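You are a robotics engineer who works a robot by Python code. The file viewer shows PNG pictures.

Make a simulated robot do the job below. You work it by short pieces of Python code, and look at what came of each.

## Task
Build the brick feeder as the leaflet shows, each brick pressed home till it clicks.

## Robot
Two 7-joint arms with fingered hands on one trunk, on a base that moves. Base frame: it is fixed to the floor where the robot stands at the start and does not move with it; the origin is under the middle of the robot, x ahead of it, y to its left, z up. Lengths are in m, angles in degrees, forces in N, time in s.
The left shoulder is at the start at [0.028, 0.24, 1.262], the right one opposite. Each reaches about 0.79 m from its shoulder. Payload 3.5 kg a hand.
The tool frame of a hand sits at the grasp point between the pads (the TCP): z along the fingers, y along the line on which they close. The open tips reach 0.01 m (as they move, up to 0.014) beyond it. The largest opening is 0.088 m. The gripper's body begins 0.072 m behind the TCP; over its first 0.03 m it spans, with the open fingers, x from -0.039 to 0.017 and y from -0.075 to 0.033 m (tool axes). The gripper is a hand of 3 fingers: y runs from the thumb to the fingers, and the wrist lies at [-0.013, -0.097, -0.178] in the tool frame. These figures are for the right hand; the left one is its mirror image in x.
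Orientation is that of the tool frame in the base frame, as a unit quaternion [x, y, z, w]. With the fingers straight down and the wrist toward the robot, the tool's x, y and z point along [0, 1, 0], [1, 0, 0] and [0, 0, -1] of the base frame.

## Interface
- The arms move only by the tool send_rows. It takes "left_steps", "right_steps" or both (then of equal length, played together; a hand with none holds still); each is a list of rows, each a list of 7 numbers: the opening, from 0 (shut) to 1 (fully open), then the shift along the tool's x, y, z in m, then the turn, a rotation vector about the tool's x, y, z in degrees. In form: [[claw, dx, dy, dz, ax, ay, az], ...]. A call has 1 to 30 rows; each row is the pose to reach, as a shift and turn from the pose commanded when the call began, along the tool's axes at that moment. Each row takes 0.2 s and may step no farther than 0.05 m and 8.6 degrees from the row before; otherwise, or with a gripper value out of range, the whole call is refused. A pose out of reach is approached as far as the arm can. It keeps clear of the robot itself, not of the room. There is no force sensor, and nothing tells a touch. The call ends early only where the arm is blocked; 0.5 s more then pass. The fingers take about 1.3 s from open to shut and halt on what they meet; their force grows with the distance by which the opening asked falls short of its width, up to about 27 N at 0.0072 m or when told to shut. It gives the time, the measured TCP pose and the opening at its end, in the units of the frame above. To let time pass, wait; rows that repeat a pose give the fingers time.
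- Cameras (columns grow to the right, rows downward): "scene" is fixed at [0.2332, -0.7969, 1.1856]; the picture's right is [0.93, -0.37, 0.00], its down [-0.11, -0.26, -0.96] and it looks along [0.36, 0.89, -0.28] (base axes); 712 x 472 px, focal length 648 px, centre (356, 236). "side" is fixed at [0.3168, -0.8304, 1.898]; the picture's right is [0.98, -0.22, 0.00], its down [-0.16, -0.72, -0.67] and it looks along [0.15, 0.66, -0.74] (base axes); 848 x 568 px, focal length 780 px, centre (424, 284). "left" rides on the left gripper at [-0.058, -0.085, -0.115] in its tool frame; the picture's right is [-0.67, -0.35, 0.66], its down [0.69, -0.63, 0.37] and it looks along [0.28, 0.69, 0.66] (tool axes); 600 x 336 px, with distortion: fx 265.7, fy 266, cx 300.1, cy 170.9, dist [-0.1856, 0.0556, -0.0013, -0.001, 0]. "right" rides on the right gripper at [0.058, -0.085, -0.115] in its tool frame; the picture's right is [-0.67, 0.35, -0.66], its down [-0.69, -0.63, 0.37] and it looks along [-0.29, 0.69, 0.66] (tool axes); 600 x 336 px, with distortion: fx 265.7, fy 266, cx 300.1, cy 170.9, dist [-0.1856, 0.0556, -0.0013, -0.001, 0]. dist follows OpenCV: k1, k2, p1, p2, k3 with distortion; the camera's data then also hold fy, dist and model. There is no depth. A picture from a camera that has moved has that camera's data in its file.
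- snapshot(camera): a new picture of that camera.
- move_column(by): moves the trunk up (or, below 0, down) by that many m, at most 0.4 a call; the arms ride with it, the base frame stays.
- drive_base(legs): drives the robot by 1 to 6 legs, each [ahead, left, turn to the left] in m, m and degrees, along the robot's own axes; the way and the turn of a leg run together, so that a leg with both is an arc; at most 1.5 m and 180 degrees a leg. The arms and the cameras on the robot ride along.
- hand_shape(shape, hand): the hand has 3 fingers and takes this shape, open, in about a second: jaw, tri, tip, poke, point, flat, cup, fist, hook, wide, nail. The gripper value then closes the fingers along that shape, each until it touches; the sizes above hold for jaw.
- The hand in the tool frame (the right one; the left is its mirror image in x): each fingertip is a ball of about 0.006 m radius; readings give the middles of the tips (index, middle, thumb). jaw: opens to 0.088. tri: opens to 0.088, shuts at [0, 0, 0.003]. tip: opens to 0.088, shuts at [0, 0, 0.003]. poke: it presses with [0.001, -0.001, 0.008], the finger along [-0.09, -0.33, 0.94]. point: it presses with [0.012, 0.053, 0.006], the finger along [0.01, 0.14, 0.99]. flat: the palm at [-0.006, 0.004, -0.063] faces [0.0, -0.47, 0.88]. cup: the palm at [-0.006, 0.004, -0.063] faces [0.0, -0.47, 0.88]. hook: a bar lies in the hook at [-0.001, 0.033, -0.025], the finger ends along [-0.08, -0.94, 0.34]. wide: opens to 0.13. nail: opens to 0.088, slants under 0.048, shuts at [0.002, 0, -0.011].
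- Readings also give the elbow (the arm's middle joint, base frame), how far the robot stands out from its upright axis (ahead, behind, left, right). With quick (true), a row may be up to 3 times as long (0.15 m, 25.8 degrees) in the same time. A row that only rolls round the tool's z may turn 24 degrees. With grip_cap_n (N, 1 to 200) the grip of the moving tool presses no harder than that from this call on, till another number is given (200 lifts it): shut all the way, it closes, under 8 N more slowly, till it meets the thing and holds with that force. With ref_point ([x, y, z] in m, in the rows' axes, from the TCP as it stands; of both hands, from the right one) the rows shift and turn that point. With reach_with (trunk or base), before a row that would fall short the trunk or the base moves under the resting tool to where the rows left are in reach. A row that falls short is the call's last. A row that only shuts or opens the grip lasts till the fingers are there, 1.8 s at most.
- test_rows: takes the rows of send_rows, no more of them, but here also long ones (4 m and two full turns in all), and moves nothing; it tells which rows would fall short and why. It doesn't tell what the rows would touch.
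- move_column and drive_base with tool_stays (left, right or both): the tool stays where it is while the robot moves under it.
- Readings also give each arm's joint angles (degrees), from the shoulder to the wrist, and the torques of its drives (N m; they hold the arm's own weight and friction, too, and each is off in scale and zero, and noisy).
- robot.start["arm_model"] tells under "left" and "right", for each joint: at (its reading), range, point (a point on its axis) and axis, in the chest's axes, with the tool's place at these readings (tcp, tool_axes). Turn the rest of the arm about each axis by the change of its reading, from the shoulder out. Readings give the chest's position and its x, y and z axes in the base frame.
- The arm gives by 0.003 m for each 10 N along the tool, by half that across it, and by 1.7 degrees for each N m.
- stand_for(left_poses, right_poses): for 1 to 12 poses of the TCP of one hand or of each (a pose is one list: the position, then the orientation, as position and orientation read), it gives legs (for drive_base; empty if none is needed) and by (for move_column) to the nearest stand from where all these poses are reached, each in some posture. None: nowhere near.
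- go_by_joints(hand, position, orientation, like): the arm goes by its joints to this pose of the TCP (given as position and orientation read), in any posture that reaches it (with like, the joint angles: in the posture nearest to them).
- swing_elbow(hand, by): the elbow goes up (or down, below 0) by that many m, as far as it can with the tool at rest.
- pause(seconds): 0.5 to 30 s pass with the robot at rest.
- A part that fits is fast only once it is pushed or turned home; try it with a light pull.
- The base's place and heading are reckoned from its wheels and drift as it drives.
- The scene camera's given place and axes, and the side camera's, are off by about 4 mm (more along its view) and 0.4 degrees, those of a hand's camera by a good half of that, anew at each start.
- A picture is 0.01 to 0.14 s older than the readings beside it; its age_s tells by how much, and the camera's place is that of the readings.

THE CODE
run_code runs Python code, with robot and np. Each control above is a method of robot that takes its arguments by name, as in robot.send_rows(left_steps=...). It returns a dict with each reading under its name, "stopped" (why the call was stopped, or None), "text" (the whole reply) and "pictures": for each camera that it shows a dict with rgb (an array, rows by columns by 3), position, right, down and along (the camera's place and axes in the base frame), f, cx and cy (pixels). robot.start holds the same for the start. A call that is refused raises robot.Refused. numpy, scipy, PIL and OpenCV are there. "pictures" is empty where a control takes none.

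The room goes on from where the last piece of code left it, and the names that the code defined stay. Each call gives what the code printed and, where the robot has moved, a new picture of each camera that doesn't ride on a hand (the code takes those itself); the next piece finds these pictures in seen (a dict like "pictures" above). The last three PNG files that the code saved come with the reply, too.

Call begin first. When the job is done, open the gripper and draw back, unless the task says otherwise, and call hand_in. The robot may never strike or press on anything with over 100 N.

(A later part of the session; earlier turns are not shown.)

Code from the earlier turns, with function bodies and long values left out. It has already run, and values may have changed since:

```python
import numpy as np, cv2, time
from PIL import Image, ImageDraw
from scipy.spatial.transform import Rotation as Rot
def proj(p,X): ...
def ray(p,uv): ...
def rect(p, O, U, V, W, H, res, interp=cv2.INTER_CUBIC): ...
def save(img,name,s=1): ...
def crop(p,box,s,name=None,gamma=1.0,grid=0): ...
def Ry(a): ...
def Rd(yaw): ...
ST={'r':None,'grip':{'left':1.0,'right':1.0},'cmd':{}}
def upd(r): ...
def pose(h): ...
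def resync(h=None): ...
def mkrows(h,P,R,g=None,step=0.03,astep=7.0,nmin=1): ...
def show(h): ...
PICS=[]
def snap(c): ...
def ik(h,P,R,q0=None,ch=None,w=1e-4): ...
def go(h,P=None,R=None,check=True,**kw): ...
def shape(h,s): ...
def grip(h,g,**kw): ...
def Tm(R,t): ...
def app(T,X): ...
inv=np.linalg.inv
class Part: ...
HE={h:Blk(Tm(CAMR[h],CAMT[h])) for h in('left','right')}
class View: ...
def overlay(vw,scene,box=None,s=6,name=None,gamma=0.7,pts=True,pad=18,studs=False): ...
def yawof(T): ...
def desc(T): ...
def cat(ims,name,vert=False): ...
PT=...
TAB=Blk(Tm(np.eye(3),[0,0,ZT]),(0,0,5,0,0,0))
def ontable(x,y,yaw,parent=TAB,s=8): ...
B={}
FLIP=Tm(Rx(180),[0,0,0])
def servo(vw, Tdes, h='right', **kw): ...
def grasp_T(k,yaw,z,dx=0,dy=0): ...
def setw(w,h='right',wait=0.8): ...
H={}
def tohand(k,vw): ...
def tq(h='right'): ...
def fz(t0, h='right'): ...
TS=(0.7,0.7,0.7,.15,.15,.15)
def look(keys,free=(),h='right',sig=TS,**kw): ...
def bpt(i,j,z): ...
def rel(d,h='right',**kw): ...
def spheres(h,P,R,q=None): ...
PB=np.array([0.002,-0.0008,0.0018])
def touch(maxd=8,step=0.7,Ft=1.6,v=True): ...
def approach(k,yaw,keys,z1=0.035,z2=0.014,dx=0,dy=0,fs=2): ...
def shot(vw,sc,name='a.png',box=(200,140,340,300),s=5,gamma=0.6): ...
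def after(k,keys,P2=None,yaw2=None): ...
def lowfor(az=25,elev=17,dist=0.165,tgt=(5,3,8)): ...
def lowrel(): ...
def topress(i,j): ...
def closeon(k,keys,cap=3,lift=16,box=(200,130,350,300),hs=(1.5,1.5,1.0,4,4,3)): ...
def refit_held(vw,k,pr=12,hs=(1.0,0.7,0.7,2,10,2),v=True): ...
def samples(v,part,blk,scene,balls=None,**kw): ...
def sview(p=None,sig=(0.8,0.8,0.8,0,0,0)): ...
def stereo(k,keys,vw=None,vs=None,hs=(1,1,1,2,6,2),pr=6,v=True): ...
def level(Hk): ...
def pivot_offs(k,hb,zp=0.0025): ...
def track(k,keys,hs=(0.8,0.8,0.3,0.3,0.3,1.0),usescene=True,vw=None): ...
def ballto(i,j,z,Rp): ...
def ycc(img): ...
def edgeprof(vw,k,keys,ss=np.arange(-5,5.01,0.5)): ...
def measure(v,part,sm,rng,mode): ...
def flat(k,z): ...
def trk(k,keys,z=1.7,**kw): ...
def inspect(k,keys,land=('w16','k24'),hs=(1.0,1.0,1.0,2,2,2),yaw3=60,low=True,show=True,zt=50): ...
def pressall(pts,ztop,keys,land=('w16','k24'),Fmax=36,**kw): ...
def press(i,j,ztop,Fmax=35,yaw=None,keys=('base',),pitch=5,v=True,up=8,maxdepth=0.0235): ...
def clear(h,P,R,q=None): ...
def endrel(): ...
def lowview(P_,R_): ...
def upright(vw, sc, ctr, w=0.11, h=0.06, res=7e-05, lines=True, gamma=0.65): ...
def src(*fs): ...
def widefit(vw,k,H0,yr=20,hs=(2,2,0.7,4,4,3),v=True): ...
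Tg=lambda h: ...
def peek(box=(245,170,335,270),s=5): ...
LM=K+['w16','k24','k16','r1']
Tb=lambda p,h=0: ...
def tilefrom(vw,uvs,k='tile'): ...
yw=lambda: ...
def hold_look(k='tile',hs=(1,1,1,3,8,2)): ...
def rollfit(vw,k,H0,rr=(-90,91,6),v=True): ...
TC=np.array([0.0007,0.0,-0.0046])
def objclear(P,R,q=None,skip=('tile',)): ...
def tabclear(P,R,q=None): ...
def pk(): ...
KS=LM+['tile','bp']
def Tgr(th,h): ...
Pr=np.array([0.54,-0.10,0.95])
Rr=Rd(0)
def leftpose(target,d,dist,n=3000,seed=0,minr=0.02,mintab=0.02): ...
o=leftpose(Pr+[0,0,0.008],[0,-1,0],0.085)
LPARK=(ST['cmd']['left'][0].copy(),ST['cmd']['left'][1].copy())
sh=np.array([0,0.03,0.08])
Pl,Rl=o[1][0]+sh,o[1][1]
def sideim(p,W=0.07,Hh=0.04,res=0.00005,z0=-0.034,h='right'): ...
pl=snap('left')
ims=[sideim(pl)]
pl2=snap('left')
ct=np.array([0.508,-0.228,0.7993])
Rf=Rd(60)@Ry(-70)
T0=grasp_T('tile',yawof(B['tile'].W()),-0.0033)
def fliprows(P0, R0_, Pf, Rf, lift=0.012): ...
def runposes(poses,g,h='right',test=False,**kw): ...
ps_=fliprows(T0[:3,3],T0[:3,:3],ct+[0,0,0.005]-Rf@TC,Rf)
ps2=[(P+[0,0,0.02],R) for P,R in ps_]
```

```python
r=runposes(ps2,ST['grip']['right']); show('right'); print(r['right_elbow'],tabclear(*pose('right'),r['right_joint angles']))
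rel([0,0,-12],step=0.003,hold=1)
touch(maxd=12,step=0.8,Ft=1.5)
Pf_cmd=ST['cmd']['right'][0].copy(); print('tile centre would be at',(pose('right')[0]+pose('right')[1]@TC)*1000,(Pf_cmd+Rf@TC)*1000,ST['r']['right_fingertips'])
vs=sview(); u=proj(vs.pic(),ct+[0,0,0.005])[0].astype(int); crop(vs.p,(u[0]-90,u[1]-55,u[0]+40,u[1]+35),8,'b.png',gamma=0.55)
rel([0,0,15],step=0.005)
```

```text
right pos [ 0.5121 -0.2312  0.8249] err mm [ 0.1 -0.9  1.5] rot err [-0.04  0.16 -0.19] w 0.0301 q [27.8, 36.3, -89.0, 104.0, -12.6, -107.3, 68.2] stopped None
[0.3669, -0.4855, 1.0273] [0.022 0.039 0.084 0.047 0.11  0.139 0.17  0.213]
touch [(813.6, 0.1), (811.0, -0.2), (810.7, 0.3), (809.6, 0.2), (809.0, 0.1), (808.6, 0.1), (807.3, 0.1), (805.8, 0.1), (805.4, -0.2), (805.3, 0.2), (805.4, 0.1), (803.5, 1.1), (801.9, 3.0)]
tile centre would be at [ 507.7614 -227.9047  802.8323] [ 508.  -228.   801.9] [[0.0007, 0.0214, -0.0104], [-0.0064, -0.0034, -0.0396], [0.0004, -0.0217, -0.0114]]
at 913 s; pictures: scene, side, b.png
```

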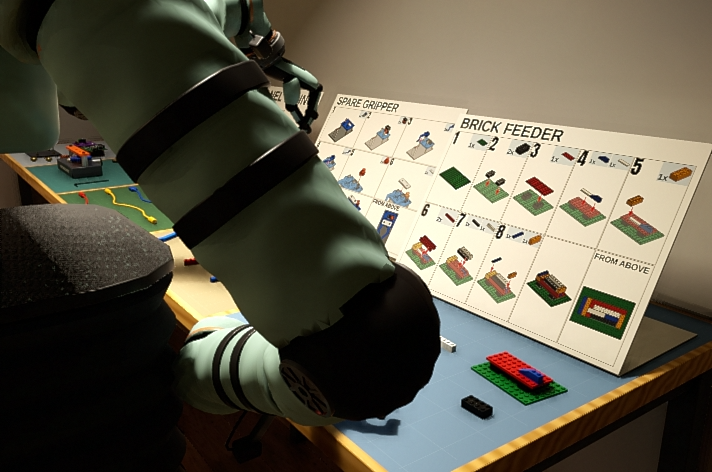

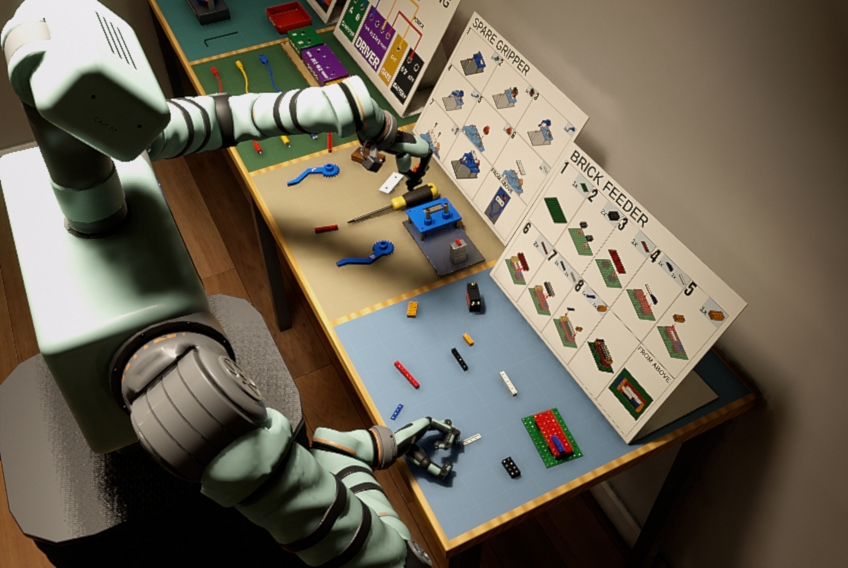

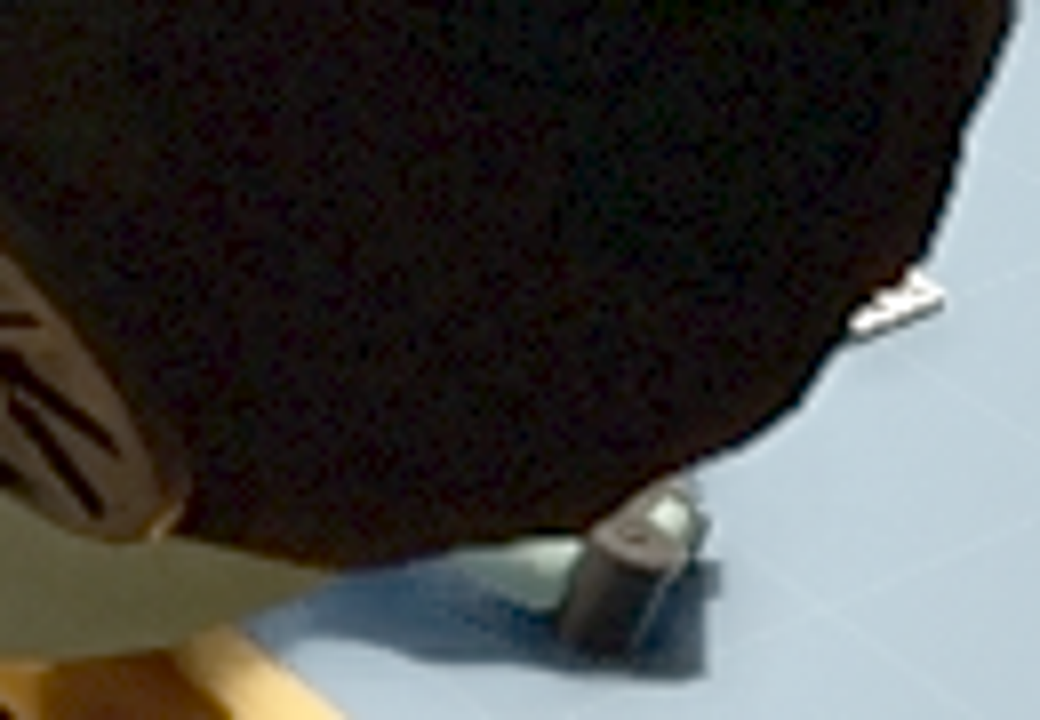

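```python
rel([0,0,15],step=0.005)
runposes([(P+[0,0,0.025],R) for P,R in ps_[-3::-1]],ST['grip']['right'])
setw(0.042)
yw=lambda:yawof(B['tile'].W())
def nailpick(k,yw,keys,xc=0.0007,z1=0.022,Ft=1.2):
    vw=approach(k,yw,keys,z1=z1,z2=0.003,dx=-xc)
    for i in range(3):
        vw=look(keys,free=[k],fs=0.5,v=False); Th=inv(vw.tool.W())@B[k].W(); e=Th[:3,3]-[xc,-0.0004,0]
        if np.abs(e[:2]).max()<0.0004: break
        rel(ST['cmd']['right'][1]@np.array([e[0],e[1],0])*900,hold=1)
    rel([0,0,-(Th[2,3]*1000+0.6)],step=0.002,hold=1)
    touch(maxd=6,step=0.6,Ft=Ft)
    vw=look(keys,free=[k],fs=0.5,v=False); print('in tool',desc(inv(vw.tool.W())@B[k].W()@FLIP),ST['r']['right_fingertips'][::2])
    return vw
v0=nailpick('tile',yw,KS,xc=0.0002)
shot(v0,[(PT['tile'],B['tile'])],'a.png',box=(230,140,350,280),s=6)
```

```text
grip right 0.0411 [[-0.0001, 0.0272, -0.0095], [-0.0064, -0.0034, -0.0396], [0.0002, -0.027, -0.011]] None
0.0416 [[-0.0001, 0.0272, -0.0095], [-0.0064, -0.0034, -0.0396], [0.0002, -0.027, -0.011]]
ri359/base n=60 mad=0.17 mean=-0.06; ri359/rp n=26 mad=0.54 mean=+0.29; ri359/w16 n=91 mad=0.18 mean=+0.13; ri359/k16 n=91 mad=0.24 mean=+0.22; ri359/r1 n=277 mad=0.13 mean=+0.09; ri359/tile n=68 mad=0.07 mean=-0.07
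tool xyz mm [ 539.74 -199.66  823.49] rpy [-179.52   -0.25  103.57] corr [-1.76 -0.96  1.29 -0.01  0.35 -0.07]
tile world xyz mm [ 540.   -199.87  799.32] rpy [ 0.    0.   16.33] | in tool xyz mm [-0.37  0.41 24.17] rpy [-0.28  0.47 87.24]
ri360/base n=48 mad=0.27 mean=-0.14; ri360/k1 n=4 mad=0.49 mean=-0.40; ri360/w16 n=95 mad=0.17 mean=+0.12; ri360/k16 n=36 mad=0.34 mean=+0.31; ri360/r1 n=407 mad=0.12 mean=+0.10; ri360/tile n=80 mad=0.05 mean=-0.02
tool xyz mm [ 540.4  -201.65  801.88] rpy [179.87   0.24 106.39] corr [-0.4  -0.35  1.78  0.04  0.49  0.13]
tile world xyz mm [ 540.19 -200.11  799.32] rpy [ 0.    0.   16.62] | in tool xyz mm [1.55 0.23 2.56] rpy [ 0.24 -0.13 89.77]
touch [(798.0, 0.1), (795.3, 0.2), (796.0, 0.7), (795.8, 1.3)]
in tool xyz mm [ 0.22 -0.56 -2.17] rpy [-0.04  0.34 89.64] [[-0.0002, 0.0267, -0.012], [0.0002, -0.027, -0.011]]
at 925 s; pictures: scene, side, a.png
```

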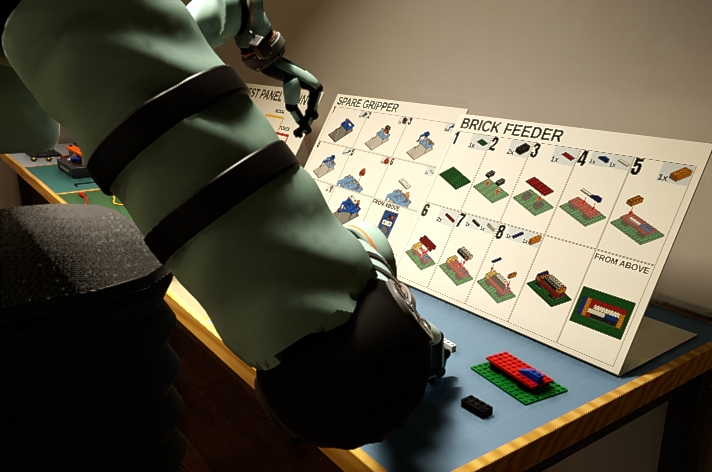

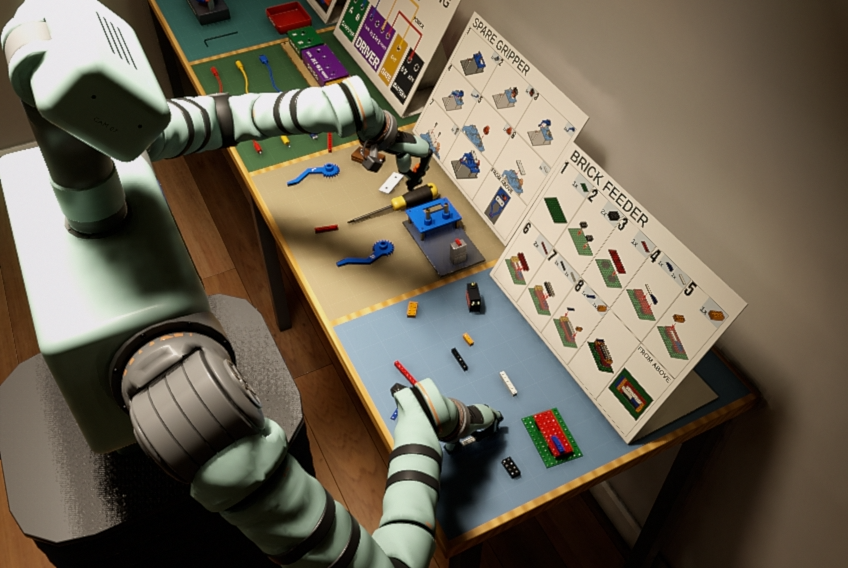

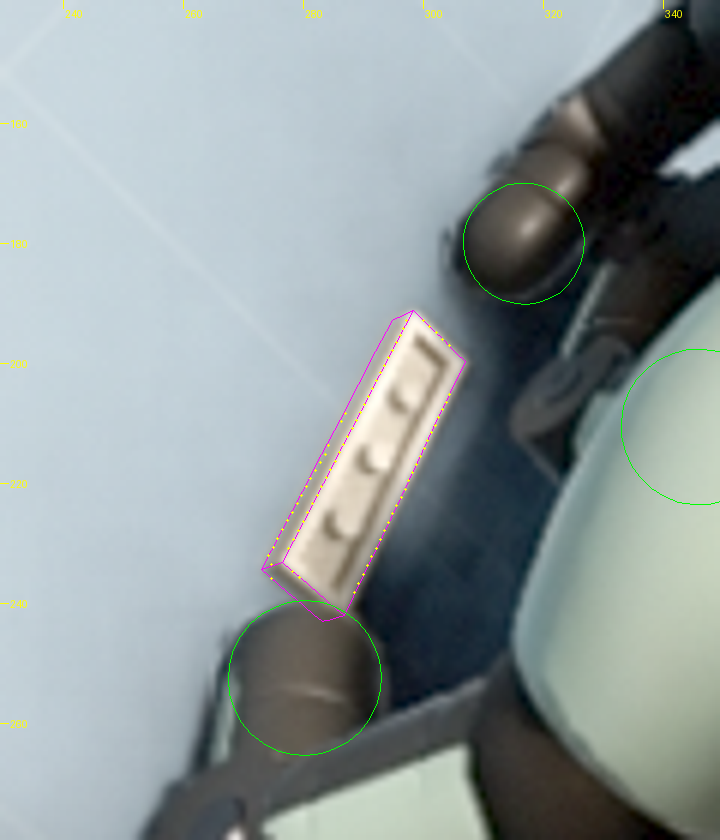

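```python
t0=tq(); rel([0,0,-0.8],hold=1); print(fz(t0),ST['r']['right_fingertips'][::2])
P0,R0_=ST['cmd']['right']
ps_=fliprows(P0,R0_,Pf_cmd+[0,0,0.0020],Rf)
print(runposes(ps_,0.0,test=True))
grip('right',0.0,grip_cap_n=3); tA=ST['r']['clock']
p1=snap('right')
r=runposes(ps_,0.0); print(r['clock']-tA,r['right_grip_width'],r['right_fingertips'][::2],(pose('right')[0]+pose('right')[1]@TC)*1000)
p2=snap('right')
bx=(235,160,335,260)
ims=[crop(p1,bx,6,gamma=0.8),crop(p2,bx,6,gamma=0.5)]
cat(ims,'a.png')
```

```text
2.56008561444807 [[-0.0002, 0.0267, -0.012], [0.0002, -0.027, -0.011]]
every row is in reach
grip right 0.033 [[0.0003, 0.0197, -0.0103], [-0.0064, -0.0034, -0.0396], [0.0013, -0.0212, -0.0112]] None
3.1000000000000227 0.0 [[0.0039, 0.0027, -0.0101], [0.0019, -0.0061, -0.0124]] [ 509.54   -229.8337  805.812 ]
at 929 s; pictures: scene, side, a.png
```

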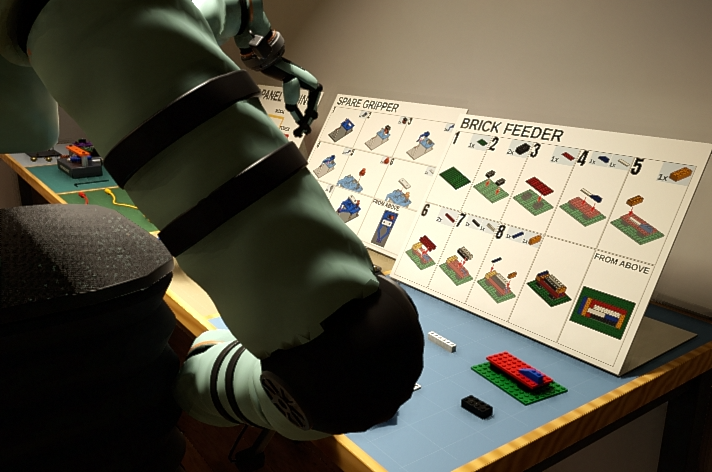

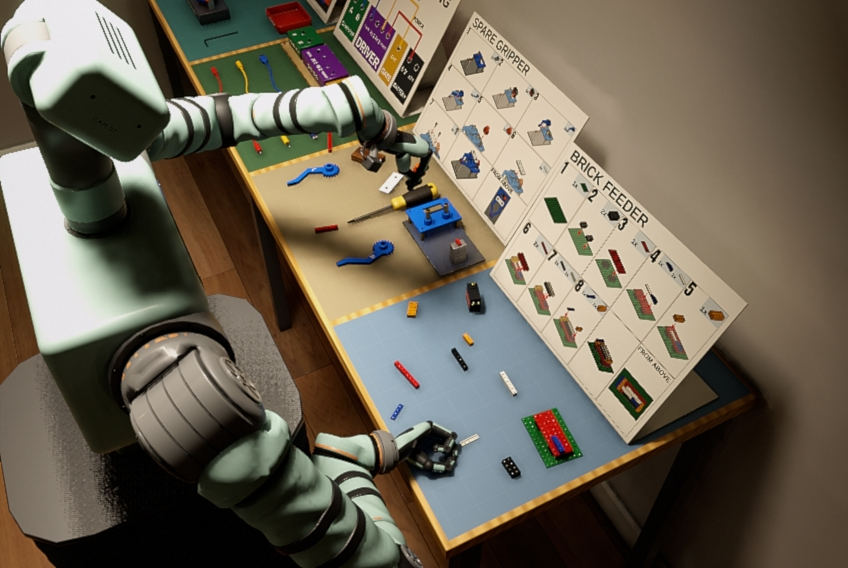

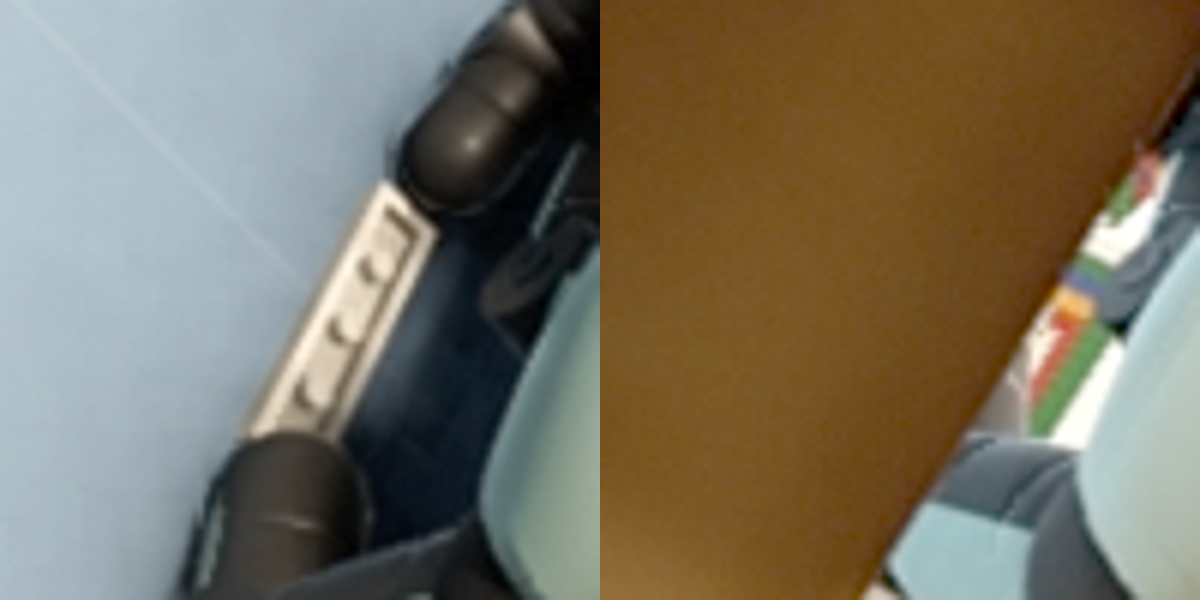

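```python
def back_from_flip():
    rel([0,0,22],step=0.006)
    runposes([(P+[0,0,0.025],R) for P,R in ps_[-3::-1]],ST['grip']['right'])
back_from_flip()
setw(0.042)
vw=look(KS,free=['tile'],fs=3)
v0=nailpick('tile',yw,KS,xc=0.0002,Ft=2.2)
P0,R0_=ST['cmd']['right']
ps_=fliprows(P0,R0_,Pf_cmd+[0,0,0.0015],Rf)
grip('right',0.0,grip_cap_n=3); r=upd(robot.pause(seconds=0.8)); tA=ST['r']['clock']; print(r['right_grip_width'],r['right_fingertips'][::2])
p1=snap('right')
rel([0,0,5],step=0.0017); p2=snap('right'); print(ST['r']['right_grip_width'],ST['r']['right_fingertips'][::2])
bx=(245,165,325,255)
cat([crop(p1,bx,8,gamma=0.8),crop(p2,bx,8,gamma=0.8)],'a.png')
```

```text
grip right 0.0408 [[0.0, 0.0272, -0.0098], [-0.0071, -0.0026, -0.0389], [0.0002, -0.0272, -0.011]] None
0.0411 [[0.0, 0.0272, -0.0098], [-0.0071, -0.0026, -0.0389], [0.0013, -0.0279, -0.0116]]
ri367/base n=54 mad=0.29 mean=-0.08; ri367/rp n=2 mad=0.48 mean=+0.48; ri367/w16 n=89 mad=0.18 mean=+0.14; ri367/k16 n=90 mad=0.17 mean=+0.15; ri367/r1 n=276 mad=0.14 mean=+0.12; ri367/tile n=71 mad=0.11 mean=-0.11
tool xyz mm [ 540.64 -200.11  826.17] rpy [-179.94   -0.02  106.41] corr [-1.86 -1.41  0.87 -0.04  0.38 -0.01]
tile world xyz mm [ 536.5  -200.33  799.32] rpy [ 0.    0.   17.68] | in tool xyz mm [ 0.95 -4.01 26.86] rpy [-0.02  0.06 88.72]
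ri368/base n=49 mad=0.28 mean=-0.10; ri368/rp n=5 mad=0.64 mean=+0.64; ri368/w16 n=88 mad=0.21 mean=+0.19; ri368/k16 n=81 mad=0.20 mean=+0.18; ri368/r1 n=301 mad=0.14 mean=+0.11; ri368/tile n=71 mad=0.16 mean=-0.16; ri368/bp n=24 mad=0.34 mean=+0.33
tool xyz mm [ 536.76 -201.74  822.29] rpy [-179.81   -0.04  107.47] corr [-1.04 -1.34  0.19 -0.05  0.35  0.06]
tile world xyz mm [ 536.69 -200.47  799.32] rpy [ 0.    0.   17.79] | in tool xyz mm [ 1.22  0.39 22.97] rpy [-0.04  0.19 89.68]
ri369/base n=43 mad=0.43 mean=-0.28; ri369/k1 n=6 mad=0.43 mean=-0.43; ri369/w16 n=88 mad=0.24 mean=+0.19; ri369/k16 n=46 mad=0.30 mean=+0.26; ri369/r1 n=393 mad=0.12 mean=+0.05; ri369/tile n=72 mad=0.12 mean=-0.07; ri369/bp n=21 mad=0.32 mean=+0.24
tool xyz mm [ 535.49 -200.79  804.37] rpy [-179.76   -0.09  108.09] corr [-1.51 -0.49  0.47 -0.11  0.48  0.11]
tile world xyz mm [ 536.89 -200.67  799.32] rpy [ 0.    0.   18.04] | in tool xyz mm [-0.33  1.38  5.04] rpy [-0.09  0.24 90.05]
touch [(797.3, 0.8), (796.9, 0.4), (795.2, 3.1)]
in tool xyz mm [ 0.51 -0.3  -2.28] rpy [-0.15  0.19 89.97] [[-0.0003, 0.0271, -0.0105], [0.0013, -0.0279, -0.0116]]
grip right 0.0325 [[0.0006, 0.0195, -0.0107], [-0.0071, -0.0026, -0.0389], [0.001, -0.0235, -0.0109]] None
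0.027 [[0.0011, 0.0189, -0.0114], [0.0013, -0.0218, -0.011]]
0.0264 [[0.0015, 0.0178, -0.0102], [0.0013, -0.0218, -0.011]]
at 943 s; pictures: scene, side, a.png
```

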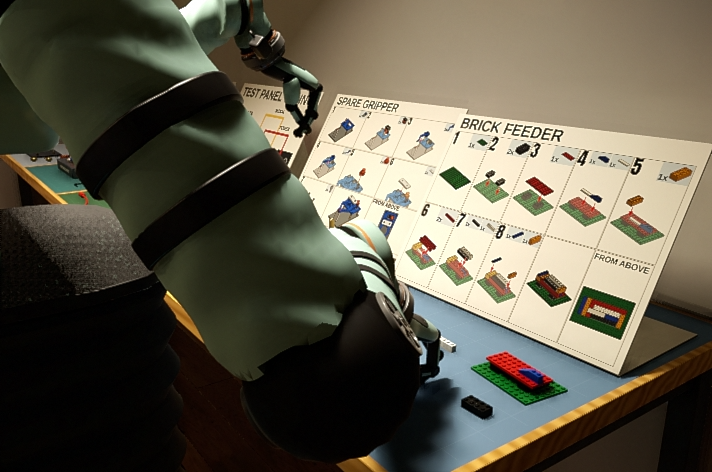

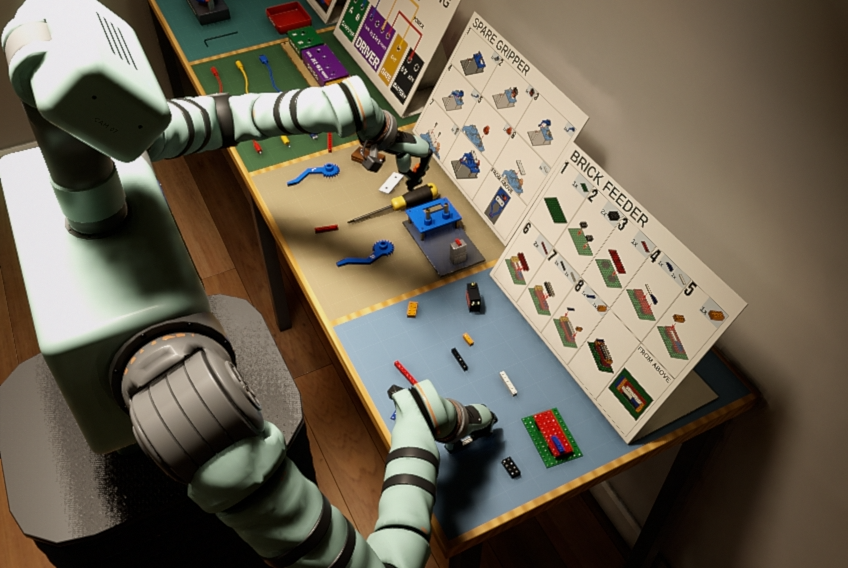

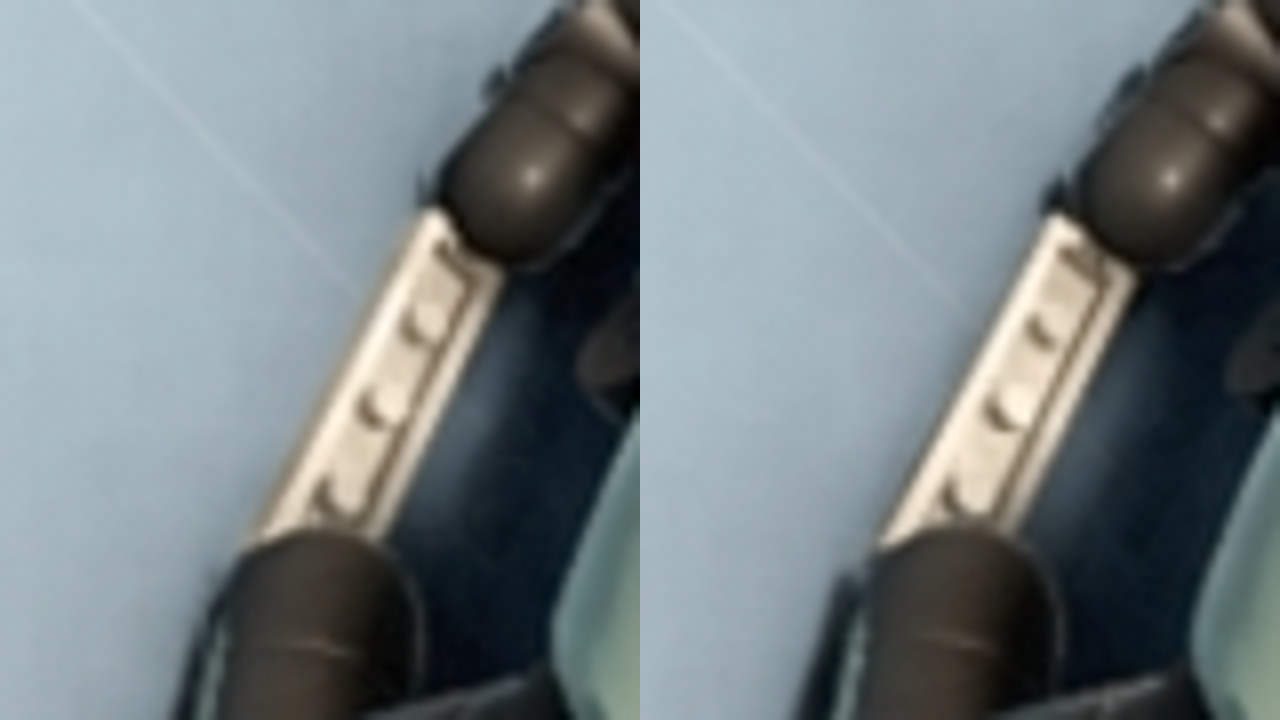

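```python
r=runposes(ps_[1:],0.0); print(r['clock']-tA,r['right_grip_width'],r['right_fingertips'][::2],(pose('right')[0]+pose('right')[1]@TC)*1000)
if r['right_grip_width']>0.02:
    setw(0.040)
rel([0,0,22],step=0.004)
runposes([(P+[0,0,0.03],R) for P,R in ps_[-3::-1]],ST['grip']['right'])
go('right',[0.50,-0.262,0.845],Rd(20),hold=2,v=False)
va=look(LM+['bp'],v=False)
crop(va.p,(130,110,330,300),5,'a.png',grid=20,gamma=0.9)
```

```text
3.7999999999999545 0.0255 [[0.0019, 0.018, -0.0096], [0.0009, -0.0209, -0.0112]] [ 509.3622 -228.7977  804.8181]
grip right 0.0413 [[0.0002, 0.0259, -0.0108], [-0.0068, -0.0031, -0.0404], [0.0001, -0.0268, -0.0112]] None
0.0414 [[0.0002, 0.0259, -0.0108], [-0.0068, -0.0031, -0.0404], [0.0008, -0.0262, -0.0123]]
at 953 s; pictures: scene, side, a.png
```

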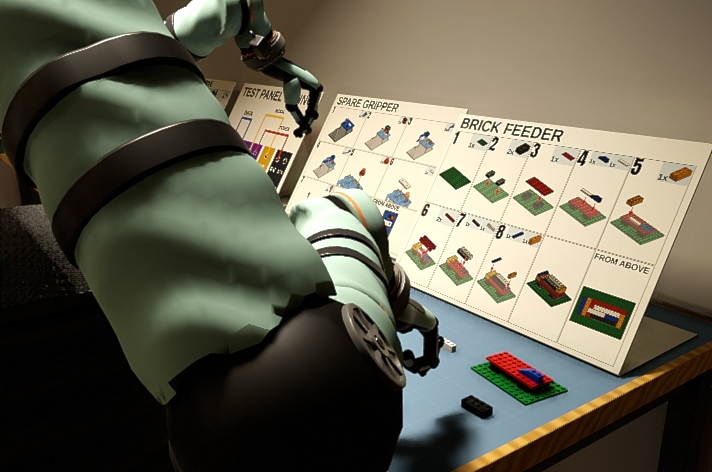

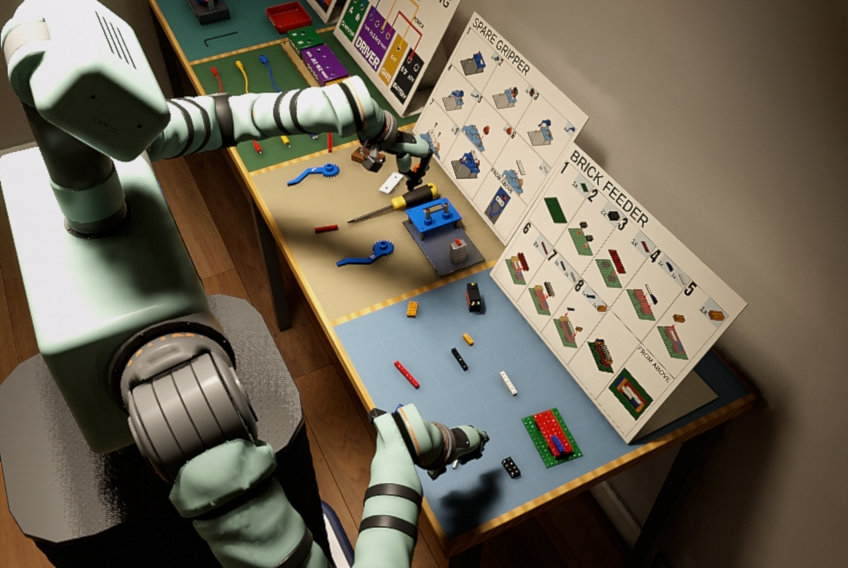

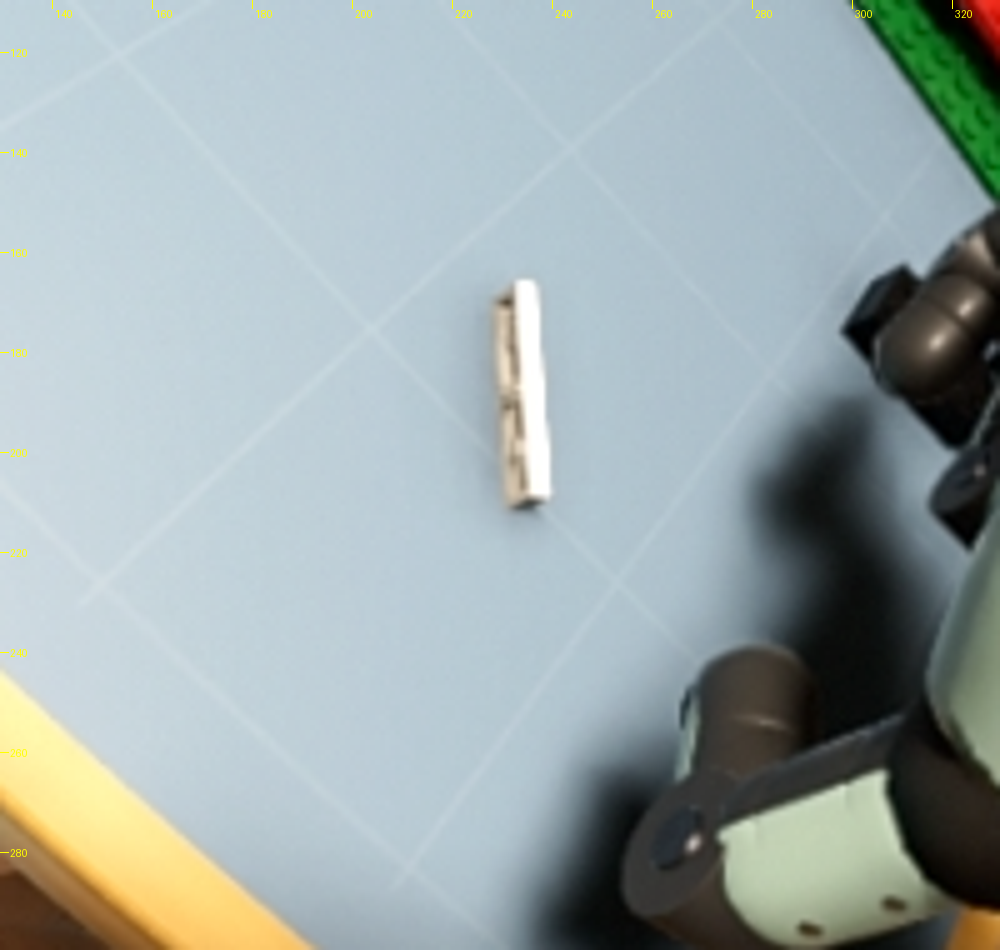

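```python
PT['tside']=Part('tside',4,1,7.8,'white','tile'); PT['tside'].setprof([(-0.0159,0),(0.0159,0),(0.0159,0.0078),(-0.0159,0.0078)],0.0016)
tilefrom(va,[(233.5,208.5),(239,208),(236.3,165.3),(232,165.3)],k='tside')
im0=overlay(va,[(PT['tside'],B['tside'])],s=8)
Ts=B['tside'].W(); ys=yawof(Ts); dp=Ts[:3,1].copy(); print(ys,dp)
go('right',[0.515,-0.235,0.86],Rd(ys),v=False)
shape('right','poke'); upd(robot.pause(seconds=1.0))
Rp=Rd(ys); Tb=lambda s,h:Tm(Rp,Ts[:3,3]+dp*s+[0,0,h]-Rp@PB)
go('right',Tb(-0.013,0.03)[:3,3],Rp,hold=1,v=False)
vw=look(LM+['bp','tside']); servo(vw,Tb(-0.012,0.0112),step=0.006,hold=2,v=False)
vw=look(LM+['bp','tside']); print(app(inv(Ts)@vw.tool.W(),PB)*1000); servo(vw,Tb(-0.0085,0.0112),step=0.002,hold=1,v=False)
ims=[im0]
for i in range(4):
    rel(dp*1.6,step=0.0008,hold=1); p=snap('right'); ims.append(crop(p,(235,170,305,260),4,gamma=0.7))
rel(-dp*2+[0,0,3],step=0.002); rel([0,0,25],step=0.008)
go('right',[0.50,-0.262,0.845],Rd(20),hold=2,v=False)
va=look(LM+['bp'],v=False)
cat(ims,'b.png'); crop(va.p,(130,110,330,300),5,'a.png',grid=20,gamma=0.9)
```

```text
xyz mm [ 507.65 -230.78  799.32] rpy [ 0.    0.   58.06]
58.05596236953911 [-0.8486  0.5291  0.    ]
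ri375/w16 n=44 mad=0.18 mean=+0.16; ri375/k16 n=51 mad=0.17 mean=+0.16; ri375/r1 n=54 mad=0.20 mean=+0.20; ri375/bp n=67 mad=0.21 mean=+0.09; ri375/tside n=87 mad=0.21 mean=+0.12
tool xyz mm [ 520.02 -240.16  830.35] rpy [179.97  -0.15 147.93] corr [-2.98 -1.36 -0.25  0.    0.14 -0.02]
ri376/w16 n=45 mad=0.20 mean=+0.16; ri376/k16 n=51 mad=0.14 mean=+0.14; ri376/r1 n=34 mad=0.21 mean=+0.18; ri376/bp n=73 mad=0.18 mean=+0.08; ri376/tside n=90 mad=0.23 mean=+0.06
tool xyz mm [ 519.54 -237.48  813.96] rpy [179.96  -0.06 147.87] corr [-1.76 -0.18 -0.14 -0.02  0.17 -0.08]
[ -0.1917 -11.629   12.8432]
at 968 s; pictures: scene, side, b.png, a.png
```

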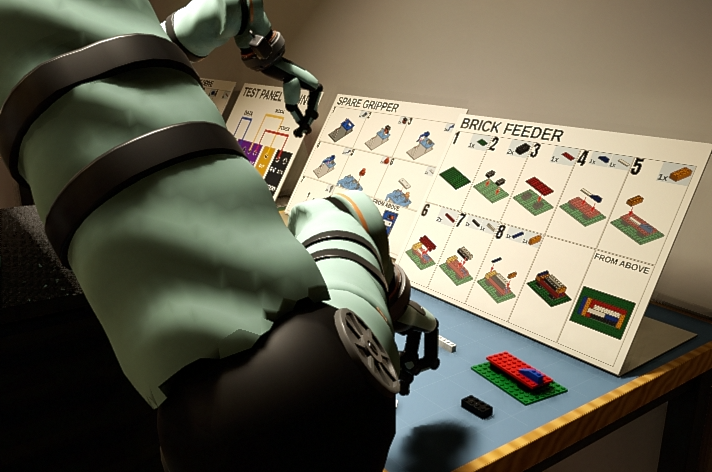

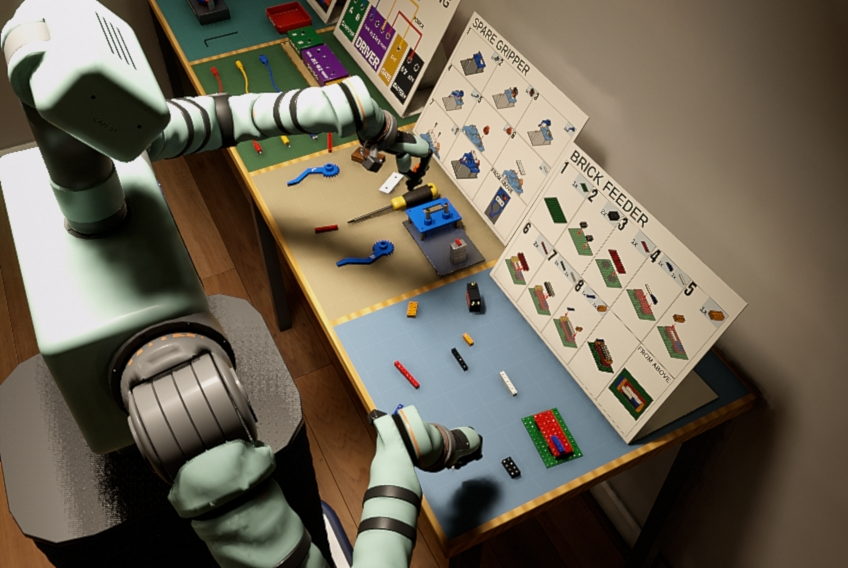

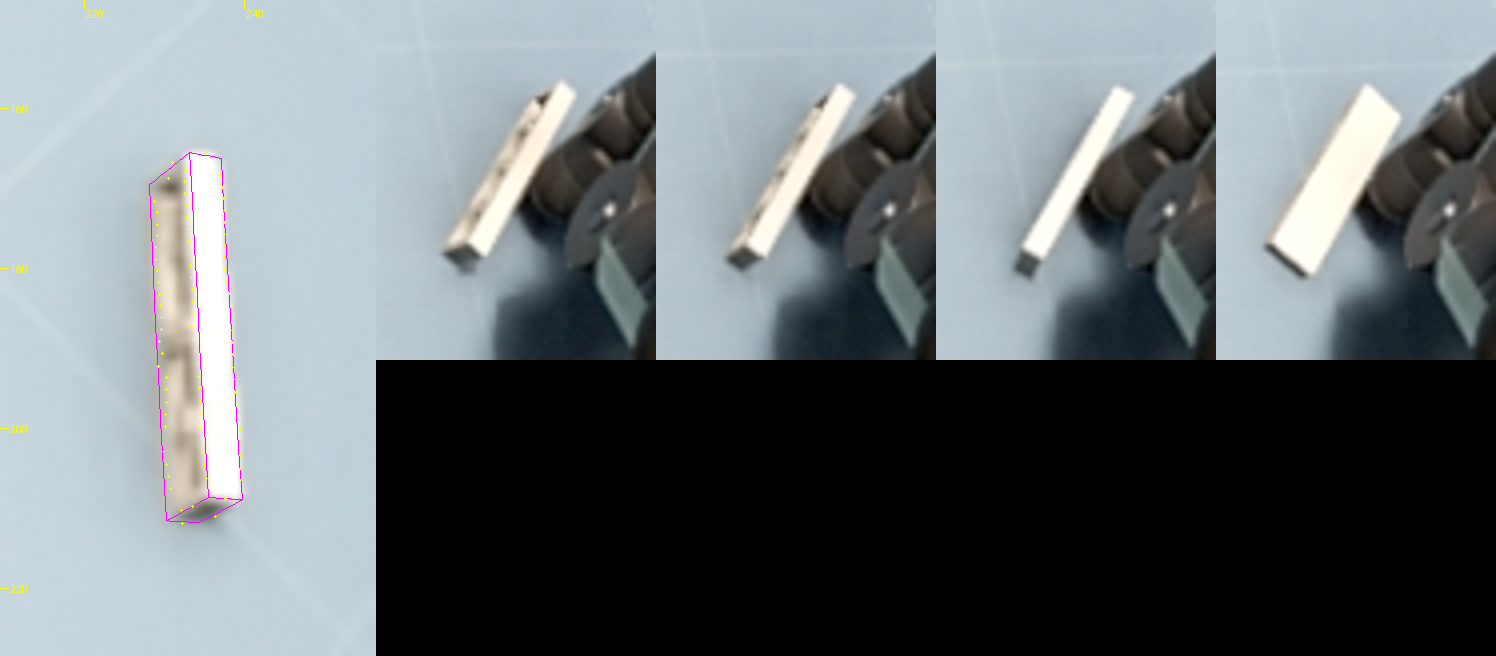

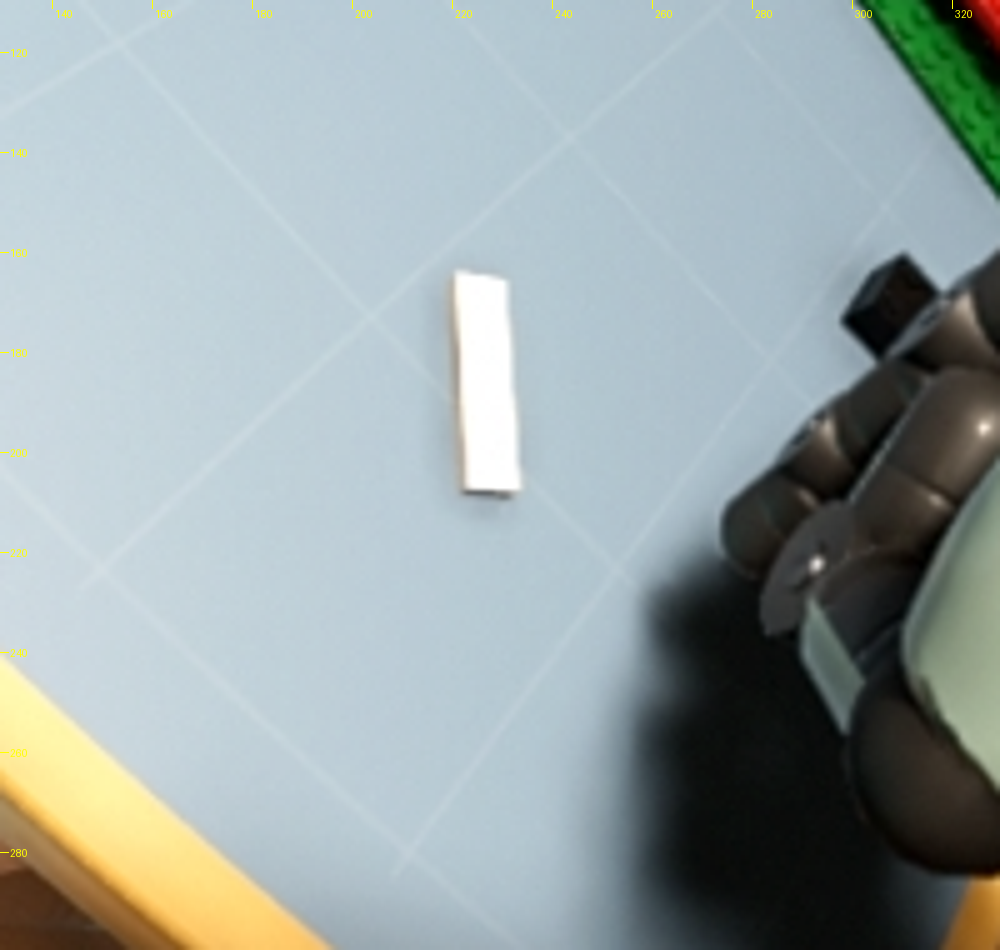

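```python
del B['tside']
tilefrom(va,[(222.3,207),(233.2,206.8),(230.5,164.7),(220.5,163.5)])
go('right',[0.503,-0.227,0.86],Rd(-10),v=False)
shape('right','nail'); upd(robot.pause(seconds=0.5)); setw(0.018)
yw=lambda:yawof(B['tile'].W())-90
v0=nailpick('tile',yw,KS+['k24'],xc=0.0027,Ft=2.0)
grip('right',0.0,grip_cap_n=3); r=upd(robot.pause(seconds=0.8)); tA=ST['r']['clock']; print(r['right_grip_width'],r['right_fingertips'][::2])
v1=look(KS,free=['tile'],fs=1.5); tohand('tile',v1)
bx=(250,175,325,250); ims=[crop(v1.p,bx,4,gamma=0.8)]
def mon():
    p=snap('right'); ims.append(crop(p,bx,4,gamma=0.8)); r=ST['r']; print(round(r['clock']-tA,1),r['right_grip_width'],r['right_fingertips'][::2]); return r['right_fingertips'][0][1]-r['right_fingertips'][2][1]>0.013
rel([0,0,5],step=0.0017,grip_cap_n=1.2); ok=mon()
zc=ST['cmd']['right'][0][2]
for p,yy in [((0.525,-0.205),-15),((0.555,-0.185),0),((0.590,-0.185),8)]:
    if not ok: break
    go('right',[p[0],p[1],zc],Rd(yy),step=0.008,astep=4,v=False); ok=mon()
cat(ims,'a.png')
```

```text
xyz mm [ 503.73 -228.28  799.32] rpy [ 0.   0.  58.8]
grip right 0.019 [[0.0024, 0.0157, -0.0112], [-0.0072, -0.0027, -0.0386], [0.0025, -0.0159, -0.0119]] None
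0.019 [[0.0024, 0.0157, -0.0112], [-0.0072, -0.0027, -0.0386], [0.0025, -0.0159, -0.0119]]
ri382/base n=158 mad=0.12 mean=-0.10; ri382/k1 n=7 mad=0.15 mean=-0.12; ri382/k2 n=4 mad=0.12 mean=+0.12; ri382/rp n=134 mad=0.21 mean=+0.16; ri382/slope n=38 mad=0.15 mean=+0.06; ri382/w16 n=39 mad=0.20 mean=+0.03; ri382/k24 n=49 mad=0.14 mean=+0.14; ri382/tile n=52 mad=0.07 mean=+0.04; ri382/k24 n=49 mad=0.14 mean=+0.14
tool xyz mm [ 500.55 -232.96  820.77] rpy [179.7   -0.29  58.66] corr [-2.05  0.44 -0.33  0.08 -0.15 -0.16]
tile world xyz mm [ 503.02 -228.3   799.32] rpy [ 0.    0.   58.86] | in tool xyz mm [ 5.15 -0.43 21.48] rpy [ 0.3  -0.29 -0.2 ]
ri383/base n=156 mad=0.10 mean=-0.09; ri383/k1 n=8 mad=0.18 mean=-0.02; ri383/k2 n=6 mad=0.17 mean=-0.05; ri383/rp n=115 mad=0.22 mean=+0.12; ri383/slope n=39 mad=0.23 mean=+0.15; ri383/k24 n=58 mad=0.09 mean=+0.08; ri383/tile n=35 mad=0.08 mean=+0.07; ri383/k24 n=58 mad=0.09 mean=+0.08
tool xyz mm [ 501.67 -229.42  802.62] rpy [-179.84   -0.07   58.67] corr [-0.63 -0.22  0.82  0.   -0.12 -0.15]
tile world xyz mm [ 503.15 -228.14  799.32] rpy [ 0.    0.   58.73] | in tool xyz mm [1.85 0.61 3.3 ] rpy [-0.16 -0.07 -0.06]
touch [(799.5, 0.1), (798.8, -0.4), (798.5, 0.1), (797.0, 0.1), (796.8, -0.1), (795.9, 0.8), (796.2, 3.7)]
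in tool xyz mm [ 2.73 -1.48 -3.99] rpy [-0.03  0.43 -0.08] [[0.0024, 0.0157, -0.0112], [0.0018, -0.0146, -0.0117]]
grip right 0.005 [[0.0029, 0.0063, -0.0113], [-0.0073, -0.0028, -0.0414], [0.0016, -0.0113, -0.0121]] None
0.0046 [[0.0029, 0.0063, -0.0113], [0.002, -0.0104, -0.0121]]
ri388/base n=152 mad=0.13 mean=-0.11; ri388/k1 n=6 mad=0.18 mean=+0.00; ri388/k2 n=6 mad=0.09 mean=+0.06; ri388/rp n=107 mad=0.25 mean=+0.20; ri388/slope n=43 mad=0.18 mean=+0.09; ri388/k24 n=57 mad=0.21 mean=+0.21; ri388/tile n=27 mad=0.03 mean=-0.02
tool xyz mm [ 503.14 -230.92  794.74] rpy [-179.89    0.46   58.62] corr [-2.06 -0.12  0.24  0.1  -0.21 -0.2 ]
tile world xyz mm [ 502.78 -227.75  799.32] rpy [ 0.    0.   58.84] | in tool xyz mm [ 2.48 -1.97 -4.6 ] rpy [-0.11  0.46 -0.23]
1.1 0.0036 [[0.0032, 0.0063, -0.0101], [0.0016, -0.0108, -0.0119]]
2.6 0.0029 [[0.0032, 0.0063, -0.0101], [0.0023, -0.0098, -0.0121]]
4.0 0.0026 [[0.0032, 0.0053, -0.0098], [0.0023, -0.0098, -0.0121]]
5.5 0.0022 [[0.0032, 0.0053, -0.0098], [0.0015, -0.0087, -0.0115]]
at 992 s; pictures: scene, side, a.png
```

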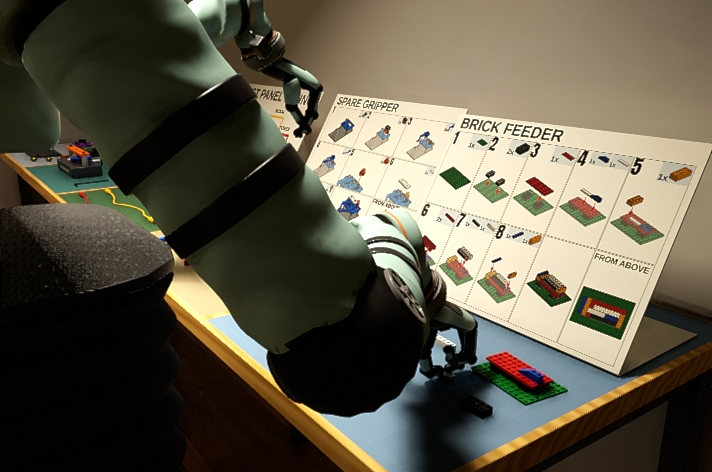

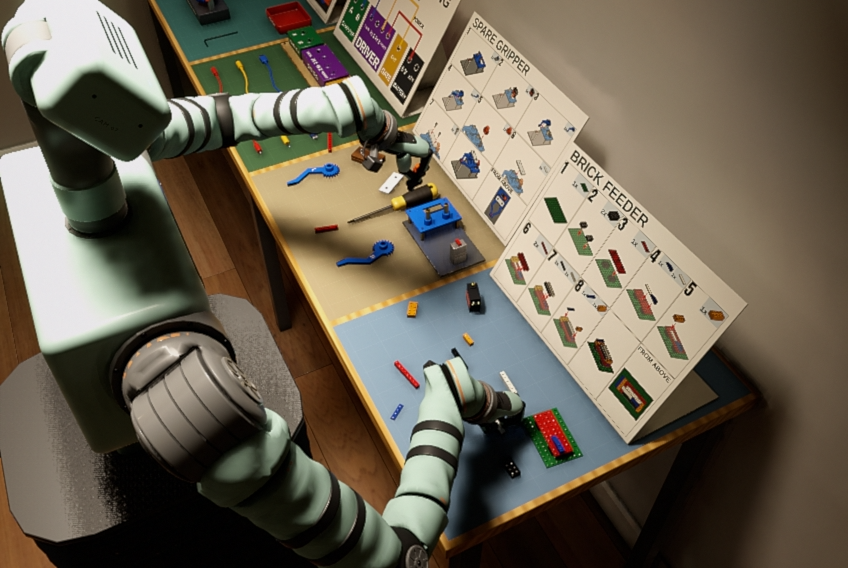

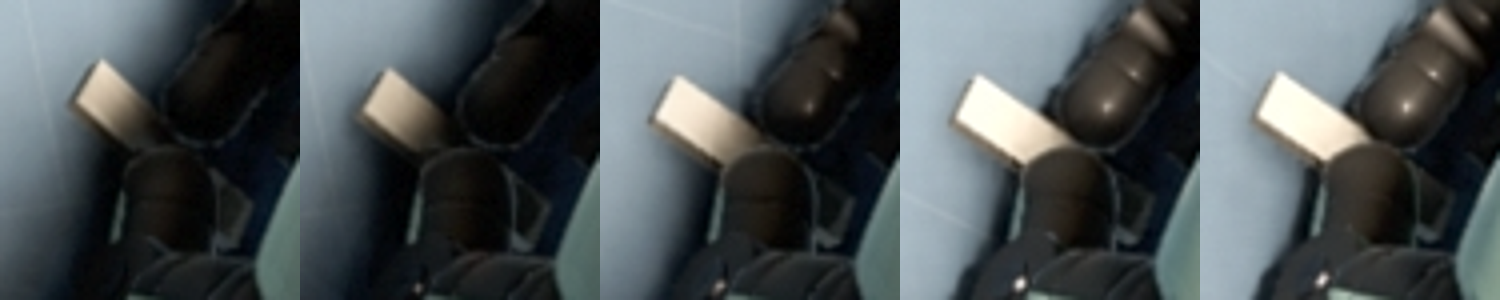

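```python
pics_=PICS[-4:]
rel([0,0,-4.2],step=0.0025); grip('right',0.018/0.088,grip_cap_n=3); upd(robot.pause(seconds=0.5))
rel([0,0,22],step=0.005,hold=1)
Hh=H['tile'].copy(); ims=[]
for p in pics_:
    vw=View(p,sig=TS); hb=widefit(vw,'tile',Hh,yr=12,hs=(1.0,1.0,1.0,4,6,4),v=False); print(desc(hb.T()@FLIP),np.round(hb.sd,1)); ims.append(overlay(vw,[(PT['tile'],hb)],box=bx,s=5))
Tt=inv(TAB.W())@Tm(pics_[-1]['tR'],pics_[-1]['tp'])@hb.T(); B['tile']=ontable(Tt[0,3],Tt[1,3],yawof(Tt))
vw=look(KS+['k24'],free=['tile'],fs=3); ims.append(overlay(vw,[(PT['tile'],B['tile'])],s=5))
cat(ims,'a.png')
```

```text
grip right 0.0237 [[0.0011, 0.0195, -0.0115], [-0.0072, -0.003, -0.0399], [0.001, -0.0162, -0.0117]] None
xyz mm [ 2.11 -3.33 -4.53] rpy [-0.47 -0.32 -3.6 ] [0.4 0.7 0.8 2.1 3.9 2.6]
xyz mm [ 3.87 -3.77 -4.37] rpy [ 2.94 -0.68 -9.19] [0.6 0.6 0.8 1.8 3.1 2.3]
xyz mm [ 3.8  -3.61 -4.4 ] rpy [ 1.35 -1.29 -8.85] [0.5 0.6 0.8 1.9 3.2 2.3]
xyz mm [ 3.87 -3.05 -4.36] rpy [ 1.5  -0.79 -9.72] [0.5 0.6 0.8 1.8 3.2 2.3]
ri393/base n=42 mad=0.03 mean=-0.01; ri393/rp n=7 mad=0.08 mean=+0.01; ri393/w16 n=117 mad=0.13 mean=+0.08; ri393/k16 n=203 mad=0.21 mean=+0.13
tool xyz mm [ 589.   -187.18  818.05] rpy [-179.94   -0.16   98.01] corr [-1.5  -0.08  1.45  0.15  0.09 -0.01]
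tile world xyz mm [ 587.03 -183.6   799.32] rpy [  0.     0.   107.83] | in tool xyz mm [ 3.77 -1.43 18.74] rpy [-0.03 -0.17 -9.81]
at 996 s; pictures: scene, side, a.png
```

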